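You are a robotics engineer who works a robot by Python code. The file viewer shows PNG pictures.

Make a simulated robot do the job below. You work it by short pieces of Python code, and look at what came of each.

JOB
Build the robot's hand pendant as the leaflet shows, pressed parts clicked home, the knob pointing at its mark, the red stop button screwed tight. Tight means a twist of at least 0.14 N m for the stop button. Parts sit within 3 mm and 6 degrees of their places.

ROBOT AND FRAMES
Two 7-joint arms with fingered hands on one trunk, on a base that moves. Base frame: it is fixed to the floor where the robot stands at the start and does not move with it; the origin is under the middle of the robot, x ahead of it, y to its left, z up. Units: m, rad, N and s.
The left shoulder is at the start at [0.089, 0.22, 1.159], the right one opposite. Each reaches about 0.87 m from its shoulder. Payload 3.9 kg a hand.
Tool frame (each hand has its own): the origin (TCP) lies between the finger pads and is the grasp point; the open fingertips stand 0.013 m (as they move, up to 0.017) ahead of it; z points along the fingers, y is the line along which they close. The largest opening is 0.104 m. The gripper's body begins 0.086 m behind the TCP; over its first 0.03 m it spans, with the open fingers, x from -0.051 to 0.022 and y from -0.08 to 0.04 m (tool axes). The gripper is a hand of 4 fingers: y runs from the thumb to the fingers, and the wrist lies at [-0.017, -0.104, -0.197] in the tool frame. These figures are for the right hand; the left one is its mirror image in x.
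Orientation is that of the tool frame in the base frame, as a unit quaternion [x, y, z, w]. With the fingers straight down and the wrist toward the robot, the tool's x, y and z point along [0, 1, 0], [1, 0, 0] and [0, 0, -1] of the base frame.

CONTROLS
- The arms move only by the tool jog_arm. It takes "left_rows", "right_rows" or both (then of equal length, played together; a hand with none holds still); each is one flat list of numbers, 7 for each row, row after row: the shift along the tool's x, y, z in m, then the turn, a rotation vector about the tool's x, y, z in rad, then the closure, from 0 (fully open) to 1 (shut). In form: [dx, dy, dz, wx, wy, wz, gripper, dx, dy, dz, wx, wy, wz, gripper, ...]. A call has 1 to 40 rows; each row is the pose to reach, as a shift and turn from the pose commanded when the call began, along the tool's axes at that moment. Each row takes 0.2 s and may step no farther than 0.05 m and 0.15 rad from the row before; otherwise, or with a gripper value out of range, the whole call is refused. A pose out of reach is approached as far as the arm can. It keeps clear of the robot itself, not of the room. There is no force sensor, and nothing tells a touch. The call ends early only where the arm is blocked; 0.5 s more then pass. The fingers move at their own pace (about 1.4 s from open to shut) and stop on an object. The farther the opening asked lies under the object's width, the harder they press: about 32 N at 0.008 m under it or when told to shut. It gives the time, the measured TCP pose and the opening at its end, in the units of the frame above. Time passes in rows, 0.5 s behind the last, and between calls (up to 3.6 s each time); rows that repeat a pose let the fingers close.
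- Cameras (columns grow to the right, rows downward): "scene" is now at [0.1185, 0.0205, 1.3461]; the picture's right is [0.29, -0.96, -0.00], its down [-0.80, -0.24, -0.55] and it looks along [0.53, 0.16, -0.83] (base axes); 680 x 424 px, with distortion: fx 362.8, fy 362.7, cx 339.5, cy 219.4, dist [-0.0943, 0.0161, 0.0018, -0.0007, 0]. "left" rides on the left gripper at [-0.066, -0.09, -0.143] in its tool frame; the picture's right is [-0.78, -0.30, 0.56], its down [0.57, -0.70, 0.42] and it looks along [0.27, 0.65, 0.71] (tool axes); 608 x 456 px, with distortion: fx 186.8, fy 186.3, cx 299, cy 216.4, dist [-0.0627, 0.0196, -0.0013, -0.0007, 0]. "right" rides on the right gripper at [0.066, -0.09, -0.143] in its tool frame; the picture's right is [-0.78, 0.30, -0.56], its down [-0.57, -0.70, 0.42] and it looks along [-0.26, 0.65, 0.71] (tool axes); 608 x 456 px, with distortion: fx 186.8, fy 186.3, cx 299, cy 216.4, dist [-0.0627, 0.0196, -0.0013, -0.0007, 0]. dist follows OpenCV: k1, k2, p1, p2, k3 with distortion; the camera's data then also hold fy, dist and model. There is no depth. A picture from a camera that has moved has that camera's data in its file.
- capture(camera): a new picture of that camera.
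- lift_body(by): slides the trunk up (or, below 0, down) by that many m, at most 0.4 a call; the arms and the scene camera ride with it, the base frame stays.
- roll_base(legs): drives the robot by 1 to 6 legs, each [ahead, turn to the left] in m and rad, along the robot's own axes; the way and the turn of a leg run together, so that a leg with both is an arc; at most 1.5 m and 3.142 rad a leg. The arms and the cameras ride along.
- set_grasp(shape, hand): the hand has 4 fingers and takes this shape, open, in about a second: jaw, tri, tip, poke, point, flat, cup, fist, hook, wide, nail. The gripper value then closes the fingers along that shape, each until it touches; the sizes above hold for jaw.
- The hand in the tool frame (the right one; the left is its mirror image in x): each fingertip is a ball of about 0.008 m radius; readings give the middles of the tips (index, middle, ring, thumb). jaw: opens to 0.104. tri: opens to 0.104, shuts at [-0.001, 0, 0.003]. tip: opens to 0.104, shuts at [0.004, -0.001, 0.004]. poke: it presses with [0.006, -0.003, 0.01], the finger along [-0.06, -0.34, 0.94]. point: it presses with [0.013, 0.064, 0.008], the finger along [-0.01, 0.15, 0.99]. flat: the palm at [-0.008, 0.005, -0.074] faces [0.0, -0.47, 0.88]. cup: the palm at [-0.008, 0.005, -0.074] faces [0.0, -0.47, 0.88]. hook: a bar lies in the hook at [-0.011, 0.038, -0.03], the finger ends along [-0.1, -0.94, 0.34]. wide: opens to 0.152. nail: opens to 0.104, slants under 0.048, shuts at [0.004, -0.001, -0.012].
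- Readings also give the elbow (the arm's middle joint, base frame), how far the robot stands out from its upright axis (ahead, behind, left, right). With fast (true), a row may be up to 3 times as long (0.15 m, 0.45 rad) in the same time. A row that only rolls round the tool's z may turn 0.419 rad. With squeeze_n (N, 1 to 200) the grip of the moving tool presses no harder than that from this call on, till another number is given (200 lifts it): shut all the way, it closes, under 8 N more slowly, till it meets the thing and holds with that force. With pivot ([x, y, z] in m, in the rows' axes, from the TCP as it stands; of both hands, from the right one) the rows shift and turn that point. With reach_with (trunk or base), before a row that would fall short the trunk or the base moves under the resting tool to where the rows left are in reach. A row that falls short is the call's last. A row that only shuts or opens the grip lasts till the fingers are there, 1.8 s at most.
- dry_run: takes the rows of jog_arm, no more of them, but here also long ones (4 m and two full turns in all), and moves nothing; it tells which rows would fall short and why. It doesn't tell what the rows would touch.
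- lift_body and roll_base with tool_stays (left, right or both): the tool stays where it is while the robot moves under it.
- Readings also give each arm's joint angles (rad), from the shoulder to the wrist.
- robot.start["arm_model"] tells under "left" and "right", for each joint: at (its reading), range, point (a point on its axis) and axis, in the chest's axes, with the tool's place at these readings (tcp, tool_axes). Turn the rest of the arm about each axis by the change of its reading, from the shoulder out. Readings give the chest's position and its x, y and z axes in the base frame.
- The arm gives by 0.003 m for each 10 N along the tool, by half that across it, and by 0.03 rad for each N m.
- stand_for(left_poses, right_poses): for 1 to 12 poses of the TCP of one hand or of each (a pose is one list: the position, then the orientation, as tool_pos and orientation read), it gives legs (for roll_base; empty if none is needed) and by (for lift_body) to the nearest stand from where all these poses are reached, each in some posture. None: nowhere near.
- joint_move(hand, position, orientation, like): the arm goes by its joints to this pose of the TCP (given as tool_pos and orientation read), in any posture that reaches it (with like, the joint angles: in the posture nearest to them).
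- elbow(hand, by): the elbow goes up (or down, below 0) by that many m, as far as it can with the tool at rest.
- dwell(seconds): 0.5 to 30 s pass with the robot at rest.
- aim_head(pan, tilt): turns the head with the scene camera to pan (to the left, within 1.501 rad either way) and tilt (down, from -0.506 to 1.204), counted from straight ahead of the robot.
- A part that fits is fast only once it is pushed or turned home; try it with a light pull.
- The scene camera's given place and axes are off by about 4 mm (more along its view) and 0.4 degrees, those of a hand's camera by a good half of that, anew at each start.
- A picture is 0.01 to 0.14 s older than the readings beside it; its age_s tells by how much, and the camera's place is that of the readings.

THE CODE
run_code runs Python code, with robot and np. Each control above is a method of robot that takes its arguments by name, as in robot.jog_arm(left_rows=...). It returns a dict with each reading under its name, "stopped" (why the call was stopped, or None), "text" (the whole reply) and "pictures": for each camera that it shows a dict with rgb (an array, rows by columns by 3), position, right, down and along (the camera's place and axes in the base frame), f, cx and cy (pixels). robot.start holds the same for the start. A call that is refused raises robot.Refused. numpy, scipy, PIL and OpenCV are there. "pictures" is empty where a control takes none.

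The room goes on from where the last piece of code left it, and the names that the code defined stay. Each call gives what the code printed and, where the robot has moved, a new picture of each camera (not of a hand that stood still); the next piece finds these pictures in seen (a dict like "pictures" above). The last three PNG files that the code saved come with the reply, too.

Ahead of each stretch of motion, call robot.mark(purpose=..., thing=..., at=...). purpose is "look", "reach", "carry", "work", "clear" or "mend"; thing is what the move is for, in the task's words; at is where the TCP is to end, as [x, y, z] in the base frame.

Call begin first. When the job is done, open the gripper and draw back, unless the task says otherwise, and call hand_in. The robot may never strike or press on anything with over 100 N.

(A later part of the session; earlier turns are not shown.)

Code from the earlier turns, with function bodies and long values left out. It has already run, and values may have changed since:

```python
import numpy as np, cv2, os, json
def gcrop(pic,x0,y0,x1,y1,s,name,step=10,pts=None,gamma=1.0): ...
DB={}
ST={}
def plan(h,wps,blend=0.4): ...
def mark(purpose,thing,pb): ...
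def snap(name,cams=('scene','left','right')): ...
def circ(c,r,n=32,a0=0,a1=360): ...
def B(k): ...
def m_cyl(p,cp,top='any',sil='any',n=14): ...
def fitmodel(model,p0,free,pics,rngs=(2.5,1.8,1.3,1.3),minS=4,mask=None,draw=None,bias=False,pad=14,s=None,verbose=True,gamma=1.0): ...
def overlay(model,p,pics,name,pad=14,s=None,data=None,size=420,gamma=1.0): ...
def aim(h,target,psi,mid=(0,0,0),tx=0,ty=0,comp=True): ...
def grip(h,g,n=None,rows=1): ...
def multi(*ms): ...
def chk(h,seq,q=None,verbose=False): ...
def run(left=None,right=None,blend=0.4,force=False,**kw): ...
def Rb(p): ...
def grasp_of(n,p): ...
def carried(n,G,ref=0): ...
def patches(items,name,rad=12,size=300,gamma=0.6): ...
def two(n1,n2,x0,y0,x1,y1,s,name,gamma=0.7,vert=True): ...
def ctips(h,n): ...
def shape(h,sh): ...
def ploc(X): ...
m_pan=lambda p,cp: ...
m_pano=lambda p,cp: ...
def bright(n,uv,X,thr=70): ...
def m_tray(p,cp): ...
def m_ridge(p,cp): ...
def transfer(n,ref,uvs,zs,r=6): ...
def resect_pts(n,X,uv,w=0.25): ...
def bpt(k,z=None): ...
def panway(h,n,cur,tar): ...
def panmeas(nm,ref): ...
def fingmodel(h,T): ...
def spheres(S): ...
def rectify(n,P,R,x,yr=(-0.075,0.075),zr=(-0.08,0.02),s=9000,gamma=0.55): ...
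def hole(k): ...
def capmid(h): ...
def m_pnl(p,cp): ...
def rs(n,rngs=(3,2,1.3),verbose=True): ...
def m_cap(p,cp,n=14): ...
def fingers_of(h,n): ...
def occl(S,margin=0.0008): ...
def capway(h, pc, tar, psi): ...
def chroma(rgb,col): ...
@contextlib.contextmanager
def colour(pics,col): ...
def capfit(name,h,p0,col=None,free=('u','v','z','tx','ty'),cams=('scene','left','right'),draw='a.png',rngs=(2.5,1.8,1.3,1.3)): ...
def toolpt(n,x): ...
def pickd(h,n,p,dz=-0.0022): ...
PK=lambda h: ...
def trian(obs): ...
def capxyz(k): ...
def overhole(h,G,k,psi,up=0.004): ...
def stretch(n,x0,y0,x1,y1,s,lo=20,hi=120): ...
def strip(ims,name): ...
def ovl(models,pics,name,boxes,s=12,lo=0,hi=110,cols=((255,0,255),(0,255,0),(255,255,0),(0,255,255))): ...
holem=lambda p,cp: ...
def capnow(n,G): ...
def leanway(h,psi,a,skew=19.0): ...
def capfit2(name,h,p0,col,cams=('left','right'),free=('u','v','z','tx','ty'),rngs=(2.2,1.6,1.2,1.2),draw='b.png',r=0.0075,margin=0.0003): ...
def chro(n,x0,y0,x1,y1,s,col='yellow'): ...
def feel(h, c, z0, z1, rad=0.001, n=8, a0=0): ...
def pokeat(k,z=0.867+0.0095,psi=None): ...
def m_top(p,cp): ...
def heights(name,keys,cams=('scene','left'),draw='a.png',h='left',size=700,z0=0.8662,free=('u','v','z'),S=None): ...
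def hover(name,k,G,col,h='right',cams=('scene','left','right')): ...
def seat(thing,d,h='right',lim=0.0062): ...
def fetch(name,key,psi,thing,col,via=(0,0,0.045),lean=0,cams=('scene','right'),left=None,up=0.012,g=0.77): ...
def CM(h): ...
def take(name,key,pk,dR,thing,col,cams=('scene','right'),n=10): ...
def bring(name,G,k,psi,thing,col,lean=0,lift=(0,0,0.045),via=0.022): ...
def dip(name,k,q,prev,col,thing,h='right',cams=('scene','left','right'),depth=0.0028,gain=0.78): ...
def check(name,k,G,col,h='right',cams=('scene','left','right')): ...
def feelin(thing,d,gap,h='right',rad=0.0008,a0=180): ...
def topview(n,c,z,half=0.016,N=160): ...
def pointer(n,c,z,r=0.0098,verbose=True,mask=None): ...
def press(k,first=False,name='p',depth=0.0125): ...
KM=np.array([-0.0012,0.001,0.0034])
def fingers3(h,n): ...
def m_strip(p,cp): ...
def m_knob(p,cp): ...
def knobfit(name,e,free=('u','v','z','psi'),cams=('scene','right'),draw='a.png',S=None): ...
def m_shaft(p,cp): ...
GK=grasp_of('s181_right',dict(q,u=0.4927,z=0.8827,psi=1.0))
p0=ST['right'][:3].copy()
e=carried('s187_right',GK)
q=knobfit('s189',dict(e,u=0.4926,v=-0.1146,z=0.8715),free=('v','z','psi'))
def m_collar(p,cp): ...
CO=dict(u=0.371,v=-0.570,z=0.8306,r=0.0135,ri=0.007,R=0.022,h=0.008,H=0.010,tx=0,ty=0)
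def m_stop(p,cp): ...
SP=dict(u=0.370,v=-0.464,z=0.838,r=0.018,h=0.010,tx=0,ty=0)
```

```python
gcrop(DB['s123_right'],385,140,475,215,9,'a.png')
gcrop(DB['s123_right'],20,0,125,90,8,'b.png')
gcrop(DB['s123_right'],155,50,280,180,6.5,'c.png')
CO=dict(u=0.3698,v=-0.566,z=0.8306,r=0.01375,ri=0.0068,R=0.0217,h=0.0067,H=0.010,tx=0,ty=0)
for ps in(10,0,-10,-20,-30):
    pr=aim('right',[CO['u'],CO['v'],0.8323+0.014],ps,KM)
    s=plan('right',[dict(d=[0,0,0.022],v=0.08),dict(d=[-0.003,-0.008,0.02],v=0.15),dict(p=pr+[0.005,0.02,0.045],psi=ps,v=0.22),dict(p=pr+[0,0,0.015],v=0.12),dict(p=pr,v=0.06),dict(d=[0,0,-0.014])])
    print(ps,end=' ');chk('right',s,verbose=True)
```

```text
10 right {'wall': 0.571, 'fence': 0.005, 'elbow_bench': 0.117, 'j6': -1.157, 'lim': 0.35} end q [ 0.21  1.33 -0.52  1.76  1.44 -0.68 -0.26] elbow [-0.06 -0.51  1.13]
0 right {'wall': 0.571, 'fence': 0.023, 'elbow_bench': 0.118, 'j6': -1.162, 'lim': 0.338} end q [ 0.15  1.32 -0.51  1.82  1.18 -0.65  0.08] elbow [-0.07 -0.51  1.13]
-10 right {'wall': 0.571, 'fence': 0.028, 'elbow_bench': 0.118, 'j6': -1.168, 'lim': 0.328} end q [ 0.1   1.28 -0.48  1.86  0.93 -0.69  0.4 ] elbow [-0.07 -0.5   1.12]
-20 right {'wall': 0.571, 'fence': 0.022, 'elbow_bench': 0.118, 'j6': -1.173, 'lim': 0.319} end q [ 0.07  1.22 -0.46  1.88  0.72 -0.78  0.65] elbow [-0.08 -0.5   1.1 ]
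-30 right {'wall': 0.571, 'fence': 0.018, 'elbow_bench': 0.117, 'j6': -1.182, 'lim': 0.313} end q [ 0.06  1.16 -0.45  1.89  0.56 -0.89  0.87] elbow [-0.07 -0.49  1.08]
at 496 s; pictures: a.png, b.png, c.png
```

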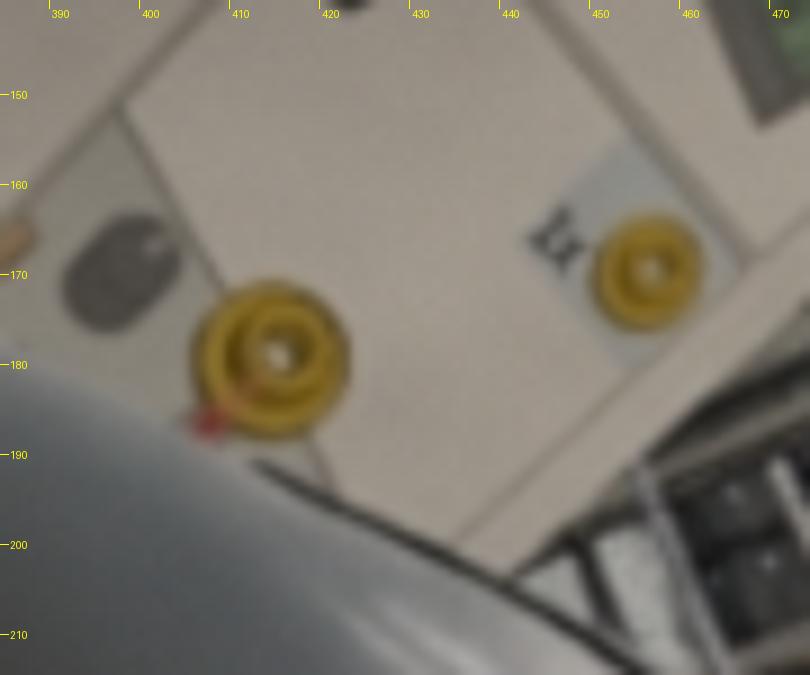

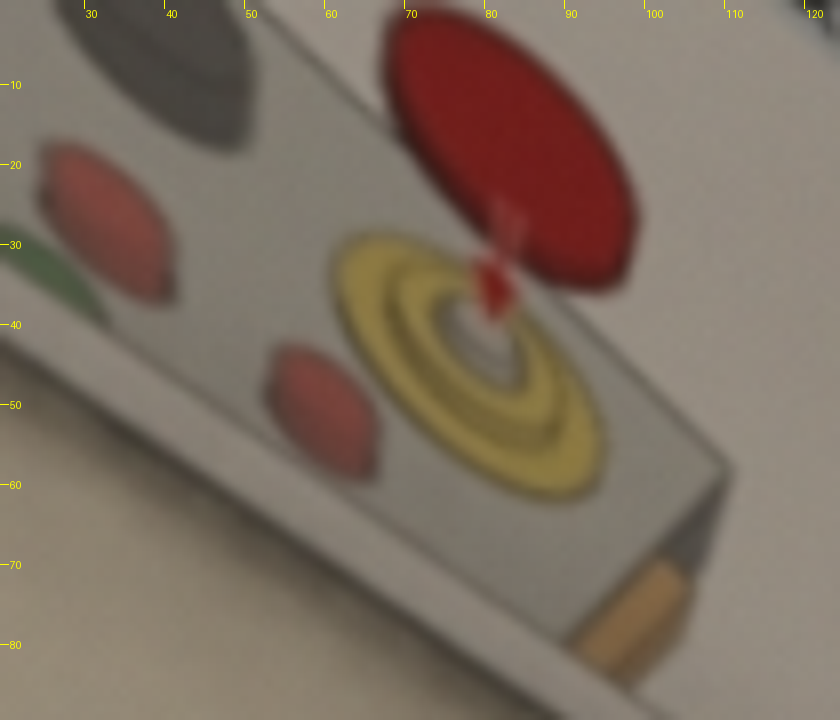

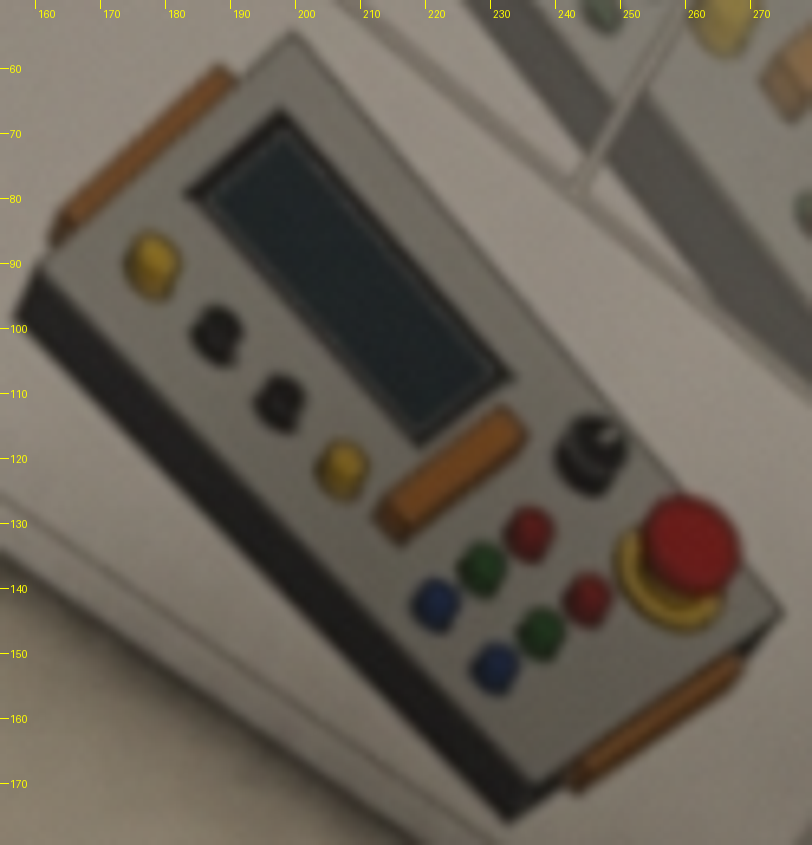

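```python
PSC=-16
pr=aim('right',[CO['u'],CO['v'],0.8323+0.014],PSC,KM)
mark('reach','yellow collar',pr)
r=run(right=[dict(d=[0,0,0.022],v=0.08),dict(d=[-0.003,-0.008,0.018],v=0.15),dict(p=pr+[0.005,0.02,0.042],psi=PSC,v=0.22),dict(p=pr+[0,0,0.012],v=0.12),dict(p=pr,v=0.06)])
snap('s190')
for c in('scene','left'): rs('s190_'+c)
q=knobfit('s190',dict(u=0.4926,v=-0.1146,z=0.871,psi=0.5),cams=('scene',),free=('v','z','psi'),S=[],draw='b.png')
co=fitmodel(m_collar,CO,['u','v'],['s190_right'],mask=occl(fingers3('right','s190_right')),rngs=(4,2.5,1.5,1.2))
overlay(multi((m_collar,co),(spheres([(t,0.008) for t in ctips('right','s190_right')[[0,1,3]]]),{})),{},['s190_right','s190_scene'],'a.png',size=600,gamma=0.7)
dR=np.array([co['u'],co['v'],0.8323])-toolpt('s190_right',KM);print(dR*1e3,np.array(r['right_fingertips'])*1e3)
```

```text
right t 499.8 tcp [ 0.3673 -0.5652  0.8475] psi -15.9 off mm [-1.9 -0.3  0.8] deg [ 0.61 -0.21  0.11] gap 0.0369 stopped None
resect s190_scene [-0.5 -0.4 -0.2 -1.  -1.1 -0.3] n 133 med 0.11
resect s190_left [ 0.5 -0.  -0.3  0.6  1.6 -2.9] n 113 med 0.10
{'u': 492.6, 'v': -114.4, 'z': 871.1, 'r': 11.6, 'h': 16.8, 'tx': 0.0, 'ty': 0.0, 's0': 0.7, 's1': 11.5, 'w': 3.4, 'dz': 0.5, 'psi': -1.01} med 0.10 n [90]
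{'u': 369.9, 'v': -568.0, 'z': 830.6, 'r': 13.8, 'ri': 6.8, 'R': 21.7, 'h': 6.7, 'H': 10.0, 'tx': 0.0, 'ty': 0.0} med 0.15 n [61]
[  1.1782  -1.8641 -12.0238] [[  9.8  26.2   4.1]
 [-10.7  26.3   4.3]
 [-30.3  -7.5 -54.2]
 [ -1.1 -26.3   3.2]]
at 500 s; pictures: scene, right, b.png, a.png
```

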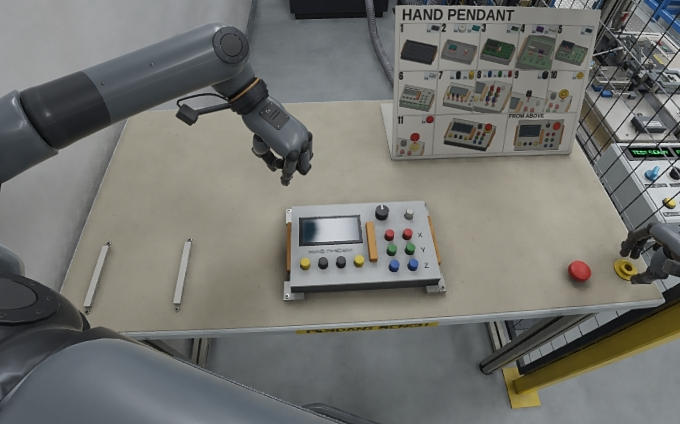

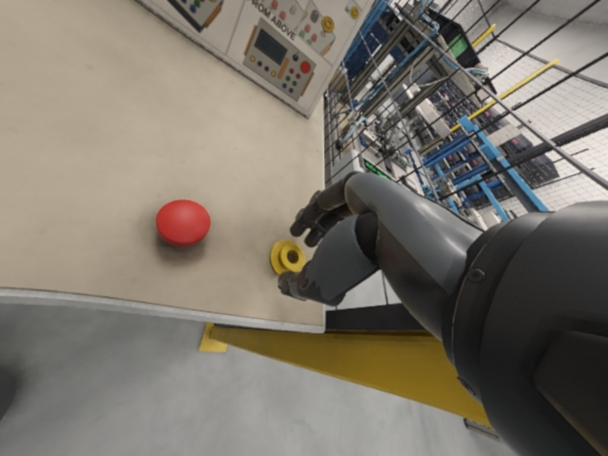

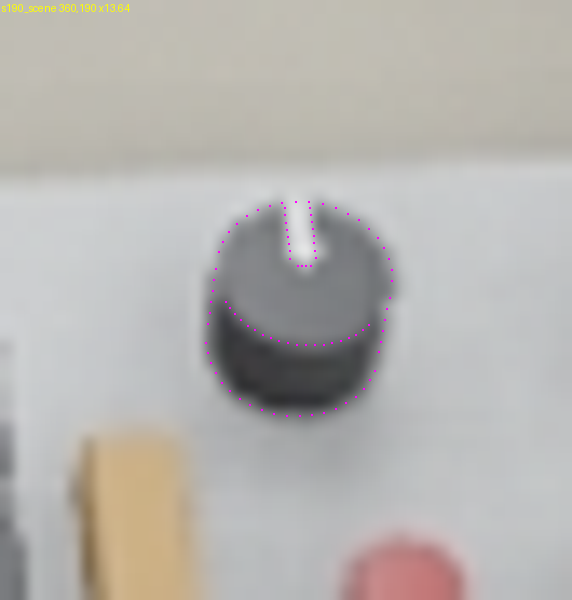

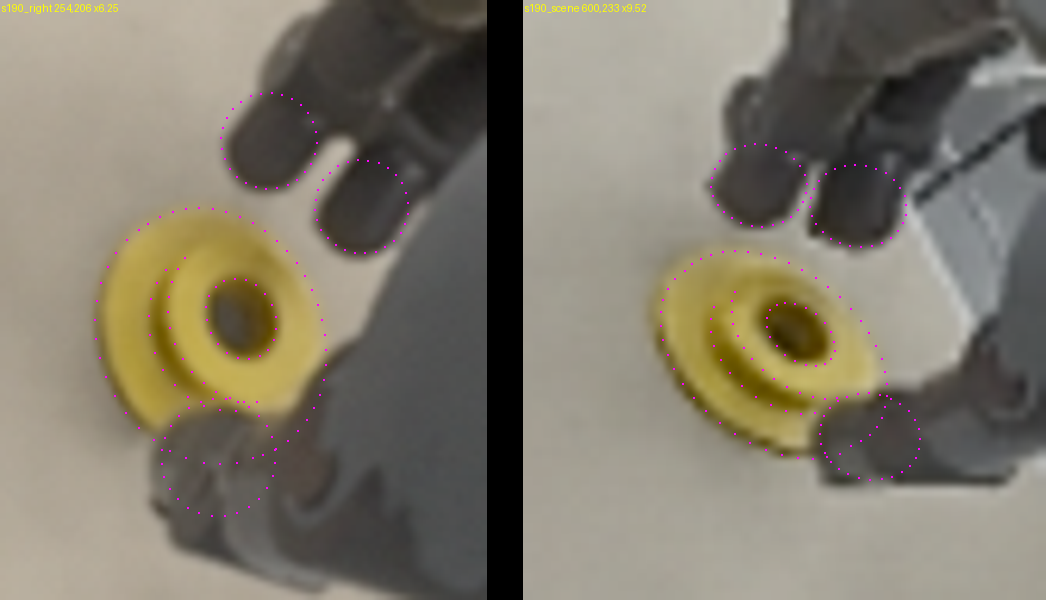

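```python
dR=np.array([0.0011,-0.0018,-0.0126])
mark('reach','yellow collar',ST['right'][:3]+dR)
r=run(right=[dict(d=dR*[1,1,0.4],g=0.69,v=0.03),dict(d=dR*[0,0,0.6],v=0.03)]);r=grip('right',1.0,10)
snap('s191',('scene','right'));rs('s191_scene')
co=fitmodel(m_collar,co,['u','v'],['s191_right'],mask=occl(fingers3('right','s191_right')),rngs=(4,2.5,1.5,1.2))
overlay(multi((m_collar,co),(spheres([(t,0.008) for t in ctips('right','s191_right')[[0,1,3]]]),{})),{},['s191_right','s191_scene'],'a.png',size=600,gamma=0.7)
GC=grasp_of('s191_right',dict(co,psi=0));print(GC[1]*1e3,ctips('right','s191_right')[[0,1,3]]*1e3)
```

```text
right t 501.0 tcp [ 0.3709 -0.568   0.8365] psi -15.9 off mm [ 0.7 -1.3  2.4] deg [ 0.51 -0.26  0.11] gap 0.0315 stopped None
right t 502.1 tcp [ 0.3715 -0.5671  0.8355] psi -15.9 off mm [ 1.2 -0.4  1.4] deg [ 0.51 -0.26  0.11] gap 0.0199 stopped None
[[  8.   16.    2.8]
 [-11.1  16.9   4.4]
 [-30.4  -6.7 -55.3]
 [ -0.4 -17.2   2.1]]
resect s191_scene [-0.5 -0.5 -0.2 -1.  -0.9 -0.2] n 133 med 0.10
{'u': 369.9, 'v': -569.2, 'z': 830.6, 'r': 13.8, 'ri': 6.8, 'R': 21.7, 'h': 6.7, 'H': 10.0, 'tx': 0.0, 'ty': 0.0} med 0.11 n [38]
[-1.8025 -1.3348  5.9287] [[ 389.2058 -564.536   833.8547]
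 [ 384.8302 -583.1344  832.0855]
 [ 354.9728 -563.4942  834.4062]]
at 502 s; pictures: scene, right, a.png
```

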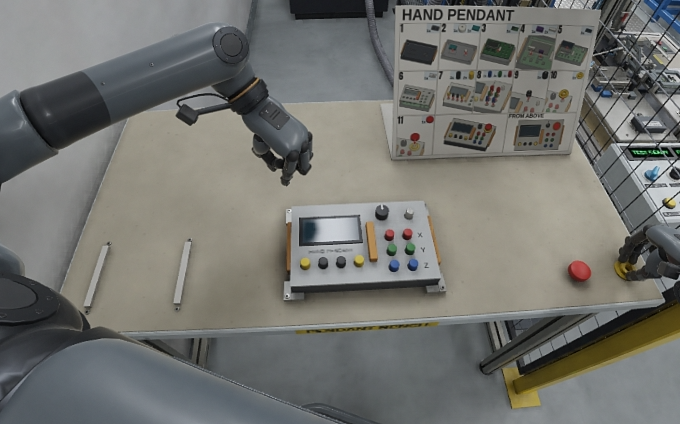

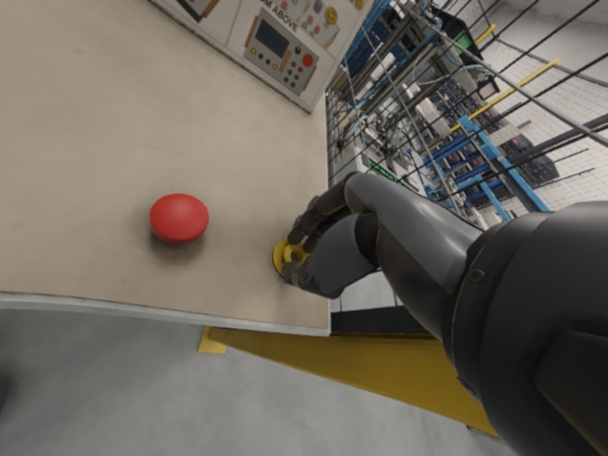

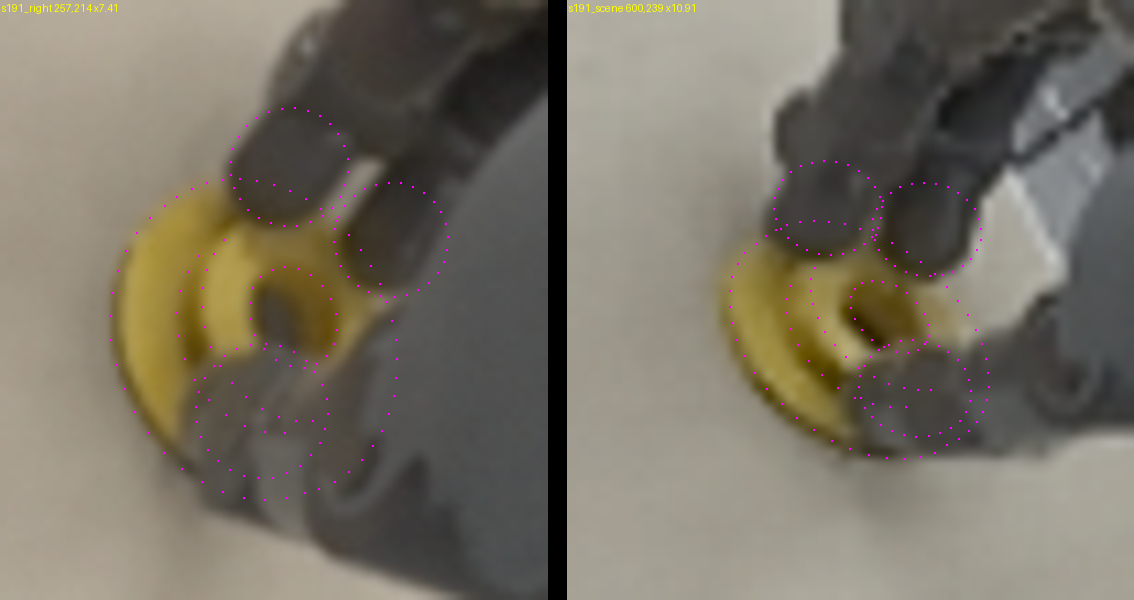

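```python
STc=np.array([0.4888,-0.1646])
mark('carry','yellow collar',[STc[0],STc[1],0.885])
r=run(right=[dict(d=[0,0,0.008],v=0.025)],blend=0.2);print(np.array(r['right_fingertips'])[[0,1,3]]*1e3)
snap('s192',('scene','right'));rs('s192_scene',verbose=False)
e=carried('s192_right',GC)
co2=fitmodel(m_collar,dict(co,u=e['u'],v=e['v'],z=e['z']),['u','v','tx','ty'],['s192_right'],mask=occl(fingers3('right','s192_right')),rngs=(3,2,1.5,1.2))
print({a:round(float(b),4) for a,b in e.items()})
two('s191_right','s192_right',265,225,325,285,10,'a.png',vert=False,gamma=0.7)
def m_stud(p,cp):return m_cyl(dict(p,r=p['rs'],h=0.010,z=0.866),cp,top=None)[2:]+m_top(dict(p,r=p['r']),cp)
SD=fitmodel(m_stud,dict(u=0.4888,v=-0.1646,z=0.8694,r=0.005,rs=0.006),['u','v','z','r','rs'],['s190_scene','s176n3_left','s177f3_left','s181_right','s186_right','s153_right'],rngs=(1.8,1.2,1.0),draw='c.png')
```

```text
right t 503.2 tcp [ 0.3699 -0.5667  0.8431] psi -15.9 off mm [-0.3  0.   1. ] deg [ 0.51 -0.26  0.11] gap 0.0115 stopped None
[[  7.8  12.    3.7]
 [-11.8  13.3   2.4]
 [ -0.3 -10.7   2.4]]
{'u': 367.7, 'v': -566.1, 'z': 838.0, 'r': 13.8, 'ri': 6.8, 'R': 21.7, 'h': 6.7, 'H': 10.0, 'tx': 15.98, 'ty': -4.0} med 0.20 n [34]
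{'u': 0.3689, 'v': -0.5688, 'z': 0.838, 'psi': -0.0315, 'tx': -0.0323, 'ty': 0.0862}
{'u': 488.9, 'v': -164.7, 'z': 868.3, 'r': 5.5, 'rs': 6.9} med 0.16 n [36, 40, 35, 37, 38, 24]
at 503 s; pictures: scene, right, t.png, a.png, c.png
```

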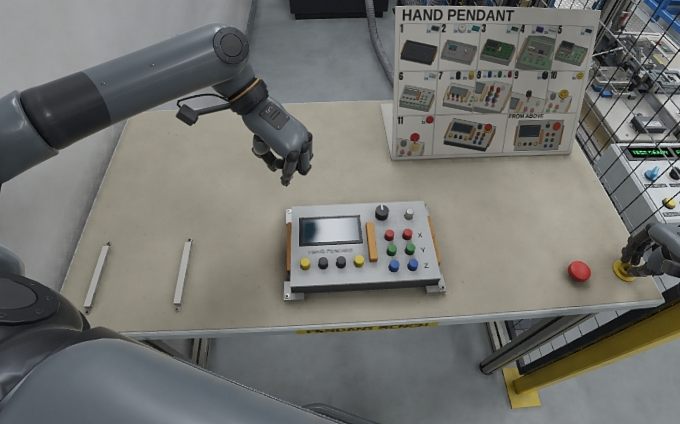

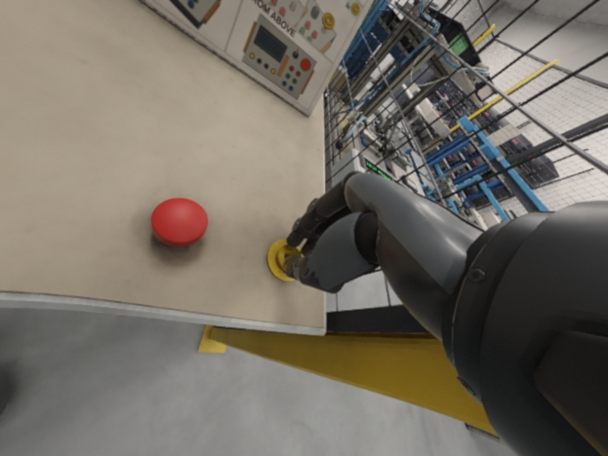

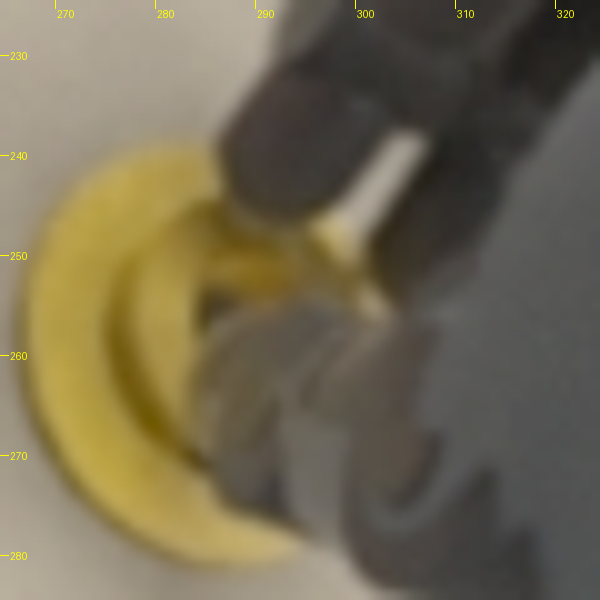

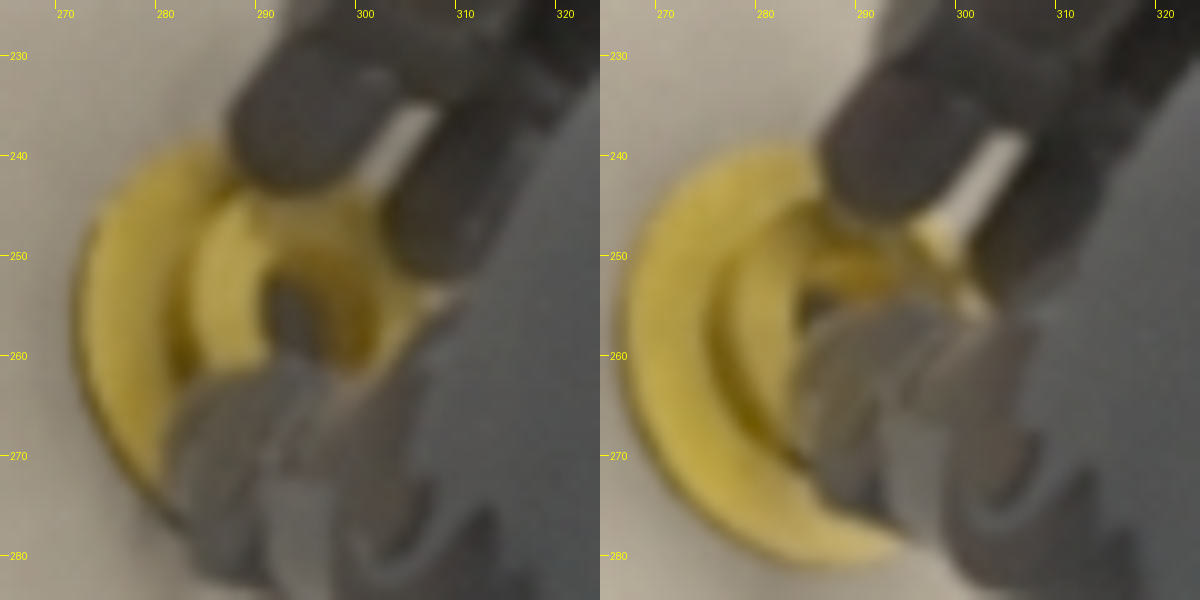

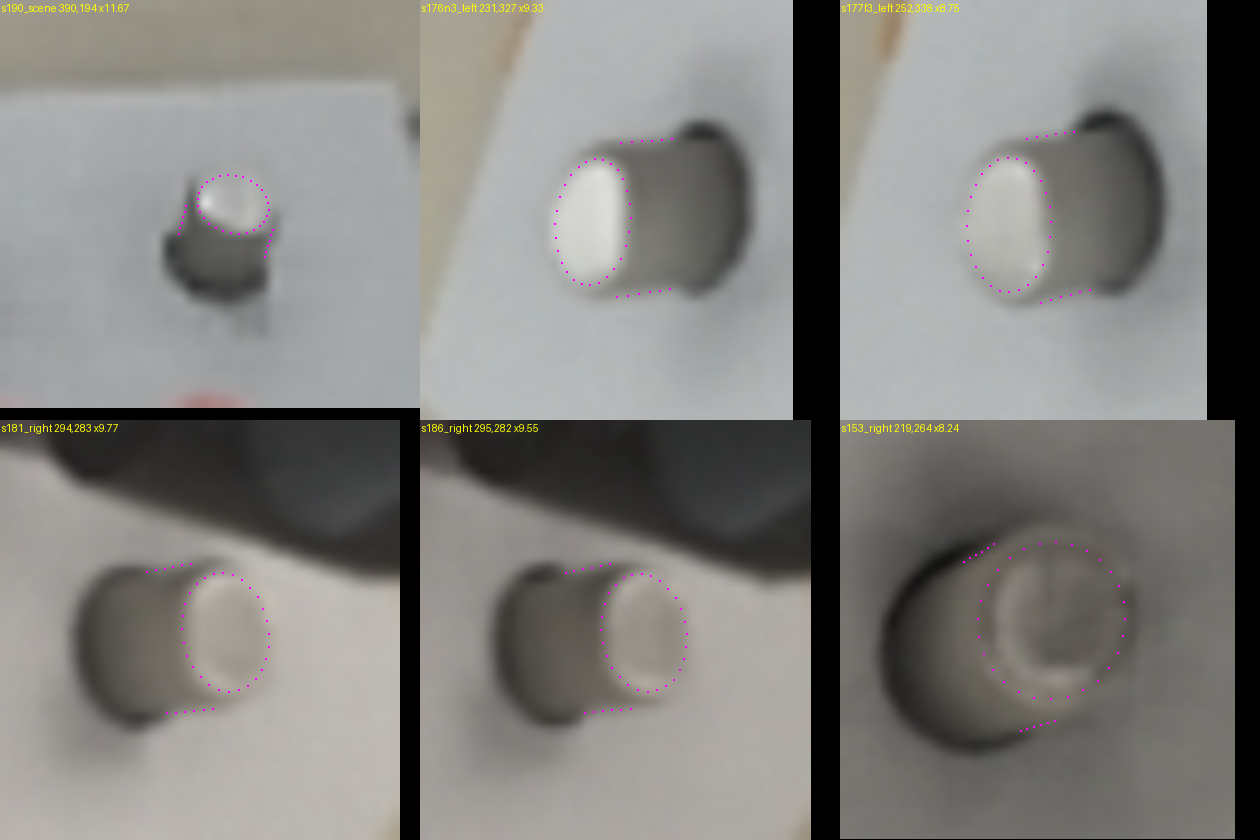

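```python
co3=fitmodel(m_collar,co,['u','v'],['s192_right'],mask=occl(fingers3('right','s192_right')),rngs=(3,2,1.5,1.2))
KMC=np.array([-0.0012,0.0003,0.0034])
d=np.array([co3['u'],co3['v'],0.8323])-toolpt('s192_right',KMC);print(d*1e3)
dl=(d[:2]+0)*0.7
p=ST['right'][:3]+np.r_[dl,-0.008-0.0035]
mark('mend','yellow collar',p)
r=grip('right',0.69)
r=run(right=[dict(p=p+[0,0,0.006],tx=-2.2,v=0.03),dict(p=p,v=0.015)],blend=0.2);print(np.array(r['right_fingertips'])[[0,1,3]]*1e3)
snap('s193',('scene','right'));rs('s193_scene',verbose=False)
co=fitmodel(m_collar,co,['u','v'],['s193_right'],mask=occl(fingers3('right','s193_right')),rngs=(4,2.5,1.5,1.2))
print(ctips('right','s193_right')[[0,1,3]]*1e3)
overlay(multi((m_collar,co),(spheres([(t,0.008) for t in ctips('right','s193_right')[[0,1,3]]]),{})),{},['s193_right','s193_scene'],'a.png',size=600,gamma=0.7)
```

```text
{'u': 369.6, 'v': -566.3, 'z': 830.6, 'r': 13.8, 'ri': 6.8, 'R': 21.7, 'h': 6.7, 'H': 10.0, 'tx': 0.0, 'ty': 0.0} med 0.19 n [44]
[-1.038   2.3421 -8.2334]
right t 504.2 tcp [ 0.37   -0.5669  0.8432] psi -15.9 off mm [-0.3 -0.2  1.1] deg [ 0.51 -0.26  0.11] gap 0.0307 stopped None
[[  8.1  23.7   4.6]
 [-10.9  24.7   3.5]
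 [-30.1  -6.2 -54.4]
 [ -0.8 -25.4   3.2]]
right t 505.2 tcp [ 0.3696 -0.5672  0.8358] psi -16.0 off mm [ 0.1 -2.1  5.2] deg [ 0.49 -0.24  0.04] gap 0.031 stopped None
[[  8.1  23.7   4.6]
 [-10.9  24.7   3.5]
 [  1.1 -25.2   2.6]]
{'u': 368.6, 'v': -567.3, 'z': 830.6, 'r': 13.8, 'ri': 6.8, 'R': 21.7, 'h': 6.7, 'H': 10.0, 'tx': 0.0, 'ty': 0.0} med 0.17 n [57]
[[ 394.8009 -565.7853  831.5464]
 [ 390.4863 -584.3222  832.536 ]
 [ 345.8238 -559.0436  831.5022]]
at 505 s; pictures: scene, right, a.png
```

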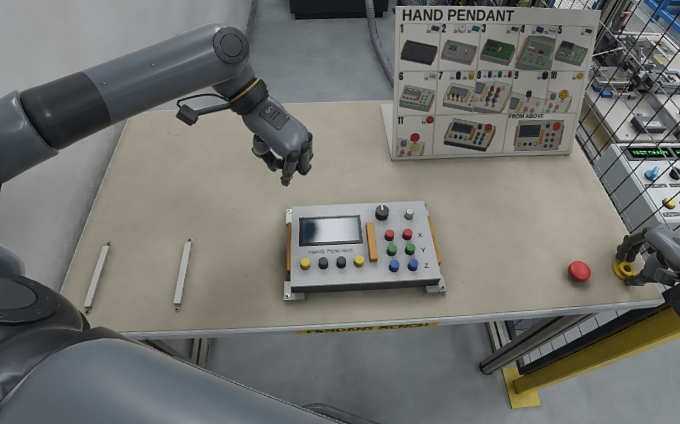

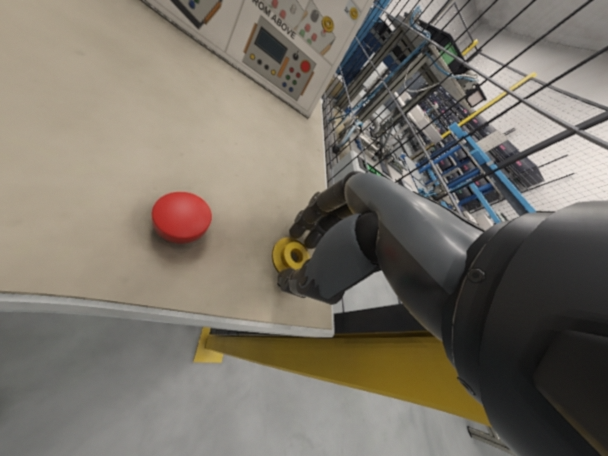

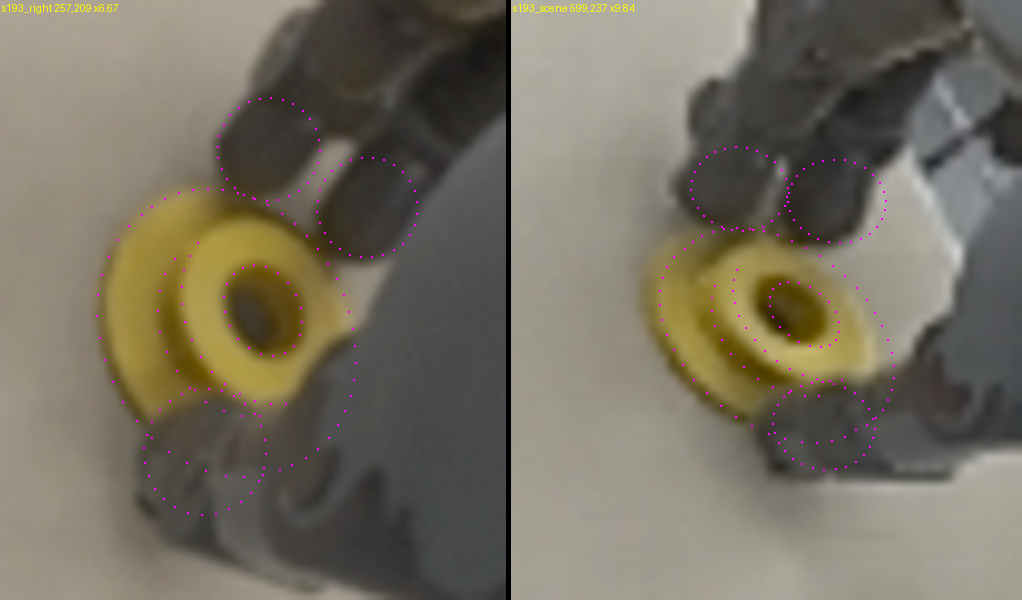

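```python
p=ST['right'][:3]+[-0.0005,-0.0035,0.018]
mark('mend','yellow collar',p)
r=run(right=[dict(d=[0,0,0.008],v=0.04),dict(p=p,tx=0,v=0.05)],blend=0.2)
shape('right','nail')
r=grip('right',1-0.038/0.104)
snap('s194',('scene','right'));rs('s194_scene',verbose=False)
co=fitmodel(m_collar,co,['u','v'],['s194_right'],mask=occl(fingers_of('right','s194_right')),rngs=(4,2.5,1.5,1.2))
print(ctips('right','s194_right')[[0,3]]*1e3)
overlay(multi((m_collar,co),(spheres([(t,0.008) for t in ctips('right','s194_right')[[0,3]]]),{})),{},['s194_right','s194_scene'],'a.png',size=650,gamma=0.6,pad=22)
```

```text
right t 506.5 tcp [ 0.369  -0.5684  0.8505] psi -16.0 off mm [-0.   0.1  1.9] deg [ 0.1  -0.21 -0.05] gap 0.0312 stopped None
nail [[12.2, 56.7, 3.4], [-11.3, -2.8, -42.5], [-30.1, -6.2, -54.4], [0.4, -60.2, 1.1]]
right t 509.3 tcp [ 0.3695 -0.5687  0.8503] psi -16.0 off mm [ 0.4 -0.2  1.7] deg [ 0.15 -0.31 -0.05] gap 0.0392 stopped None
[[ 10.   26.8 -12.3]
 [-10.3  -4.6 -45.9]
 [-30.1  -6.2 -54.4]
 [  1.4 -28.8 -12.9]]
{'u': 368.6, 'v': -566.9, 'z': 830.6, 'r': 13.8, 'ri': 6.8, 'R': 21.7, 'h': 6.7, 'H': 10.0, 'tx': 0.0, 'ty': 0.0} med 0.13 n [68]
[[ 397.4396 -567.0988  862.9336]
 [ 341.6233 -560.0231  863.3274]]
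at 509 s; pictures: scene, right, a.png
```

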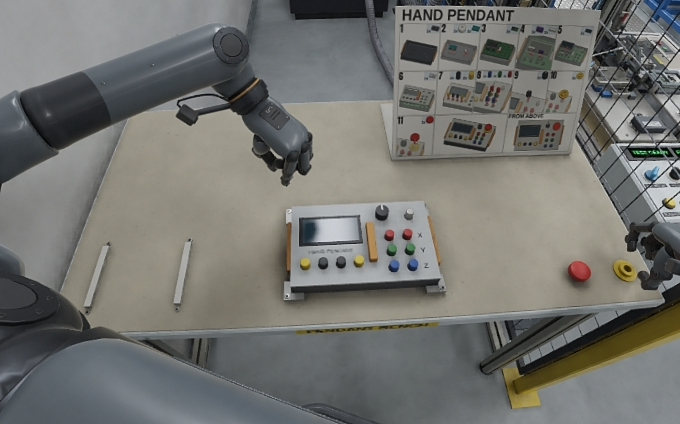

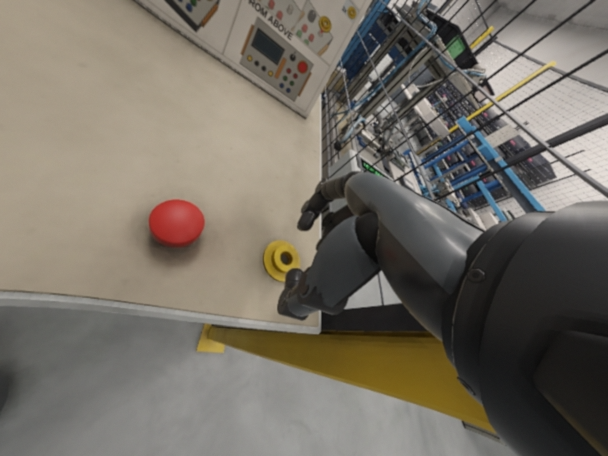

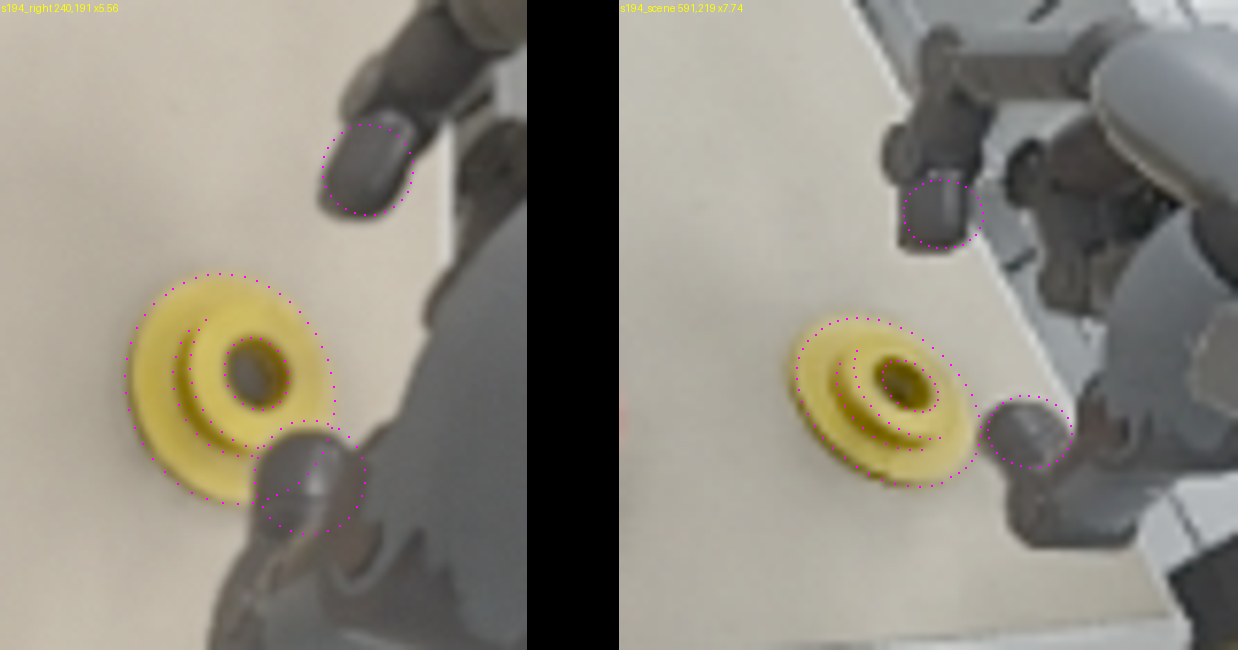

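```python
NMID=np.array([0.0050,-0.0008,-0.0126])
d=np.array([co['u'],co['v'],0.8313])-toolpt('s194_right',NMID);print(d*1e3)
p=ST['right'][:3]+d*[0.9,0.9,1]+[0,0,-0.001]
mark('mend','yellow collar',p)
r=run(right=[dict(p=p+[0,0,0.01],g=1-0.033/0.104,v=0.05),dict(p=p,v=0.015)],blend=0.2);print(np.array(r['right_fingertips'])[[0,3]]*1e3)
snap('s195',('scene','right'));rs('s195_scene',verbose=False)
co=fitmodel(m_collar,co,['u','v'],['s195_right'],mask=occl(fingers_of('right','s195_right')),rngs=(4,2.5,1.5,1.2))
print(ctips('right','s195_right')[[0,3]]*1e3)
overlay(multi((m_collar,co),(spheres([(t,0.008) for t in ctips('right','s195_right')[[0,3]]]),{})),{},['s195_right','s195_scene'],'a.png',size=650,gamma=0.6,pad=16)
```

```text
[ -0.9234  -2.617  -31.8289]
right t 511.2 tcp [ 0.3683 -0.5712  0.8197] psi -16.0 off mm [ 0.1 -0.3  3.9] deg [ 0.15 -0.31 -0.05] gap 0.0334 stopped None
[[  9.2  22.8 -11.6]
 [  0.3 -24.5 -12.3]]
{'u': 368.7, 'v': -565.9, 'z': 830.6, 'r': 13.8, 'ri': 6.8, 'R': 21.7, 'h': 6.7, 'H': 10.0, 'tx': 0.0, 'ty': 0.0} med 0.11 n [64]
[[ 392.9463 -568.4926  830.6922]
 [ 345.0239 -564.0029  831.2217]]
at 511 s; pictures: scene, right, a.png
```

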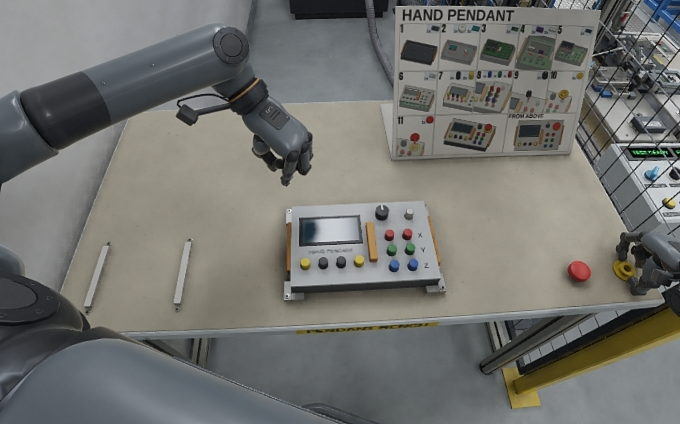

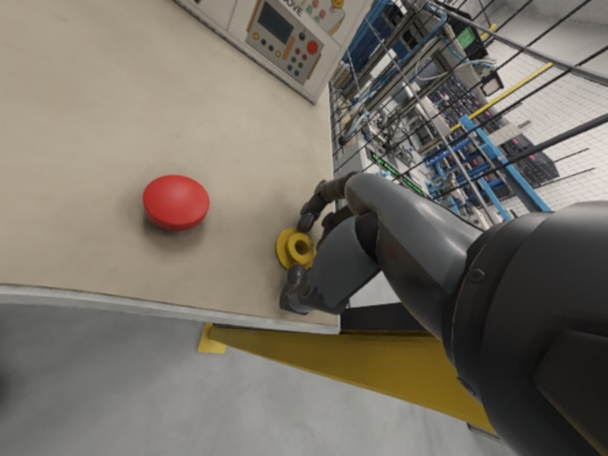

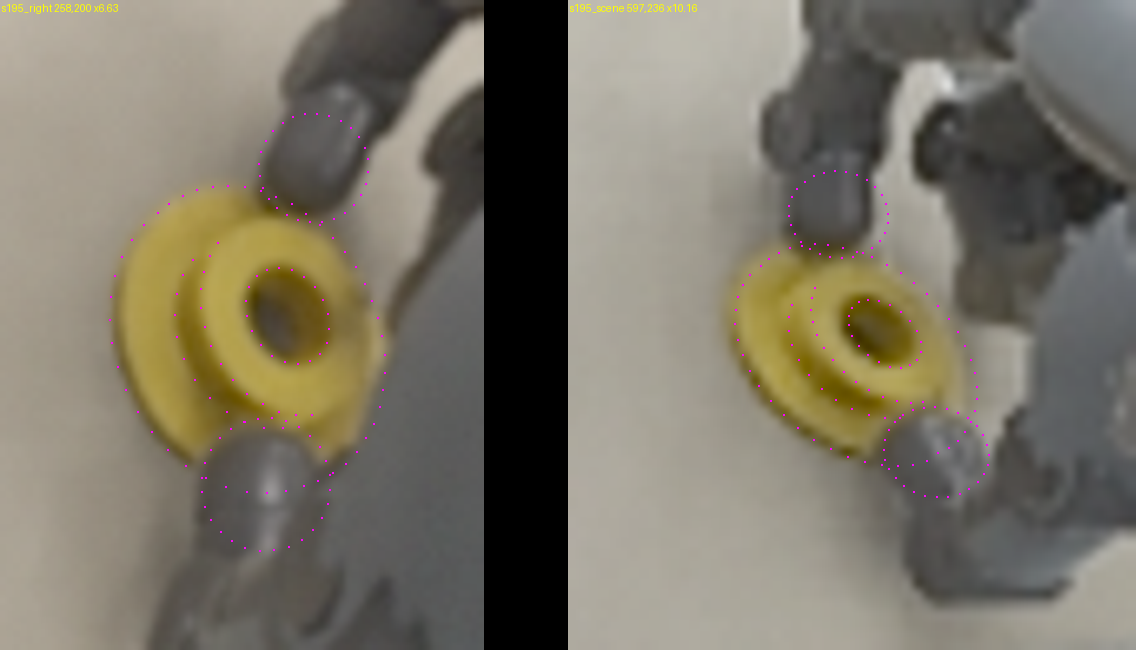

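```python
r=grip('right',1.0,8)
snap('s196',('right',))
co=fitmodel(m_collar,co,['u','v'],['s196_right'],mask=occl(fingers_of('right','s196_right')),rngs=(4,2.5,1.5,1.2))
GC=grasp_of('s196_right',dict(co,psi=0));print(GC[1]*1e3)
mark('carry','yellow collar',[STc[0],STc[1],0.868])
r=run(right=[dict(d=[0,0,0.014],v=0.035)],blend=0.2);print(np.array(r['right_fingertips'])[[0,3]]*1e3)
snap('s197',('right',))
e=carried('s197_right',GC)
co2=fitmodel(m_collar,dict(co,u=e['u'],v=e['v'],z=e['z']),['u','v','tx','ty'],['s197_right'],mask=occl(fingers_of('right','s197_right')),rngs=(3,2,1.5,1.2))
print({a:round(float(b),4) for a,b in e.items()})
two('s196_right','s197_right',268,215,328,285,10,'a.png',vert=False,gamma=0.7)
```

```text
right t 511.9 tcp [ 0.3683 -0.5712  0.8195] psi -16.0 off mm [ 0.1 -0.3  3.7] deg [ 0.15 -0.31 -0.05] gap 0.0274 stopped None
[[  8.9  20.1 -12.6]
 [-10.4  -4.2 -45.9]
 [-30.1  -6.2 -54.4]
 [ -0.4 -19.5 -12.5]]
{'u': 368.4, 'v': -566.0, 'z': 830.6, 'r': 13.8, 'ri': 6.8, 'R': 21.7, 'h': 6.7, 'H': 10.0, 'tx': 0.0, 'ty': 0.0} med 0.16 n [62]
[  4.7941  -1.545  -11.7539]
right t 513.0 tcp [ 0.3697 -0.5719  0.8315] psi -16.0 off mm [ 1.5 -1.   1.7] deg [ 0.15 -0.31 -0.05] gap 0.0217 stopped None
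[[  8.9  17.1 -12.1]
 [ -0.4 -19.5 -12.5]]
{'u': 368.0, 'v': -566.1, 'z': 843.2, 'r': 13.8, 'ri': 6.8, 'R': 21.7, 'h': 6.7, 'H': 10.0, 'tx': -0.87, 'ty': 1.49} med 0.19 n [53]
{'u': 0.3694, 'v': -0.5665, 'z': 0.8432, 'psi': -0.0354, 'tx': 0.0079, 'ty': -0.0148}
at 513 s; pictures: scene, right, t.png, a.png
```

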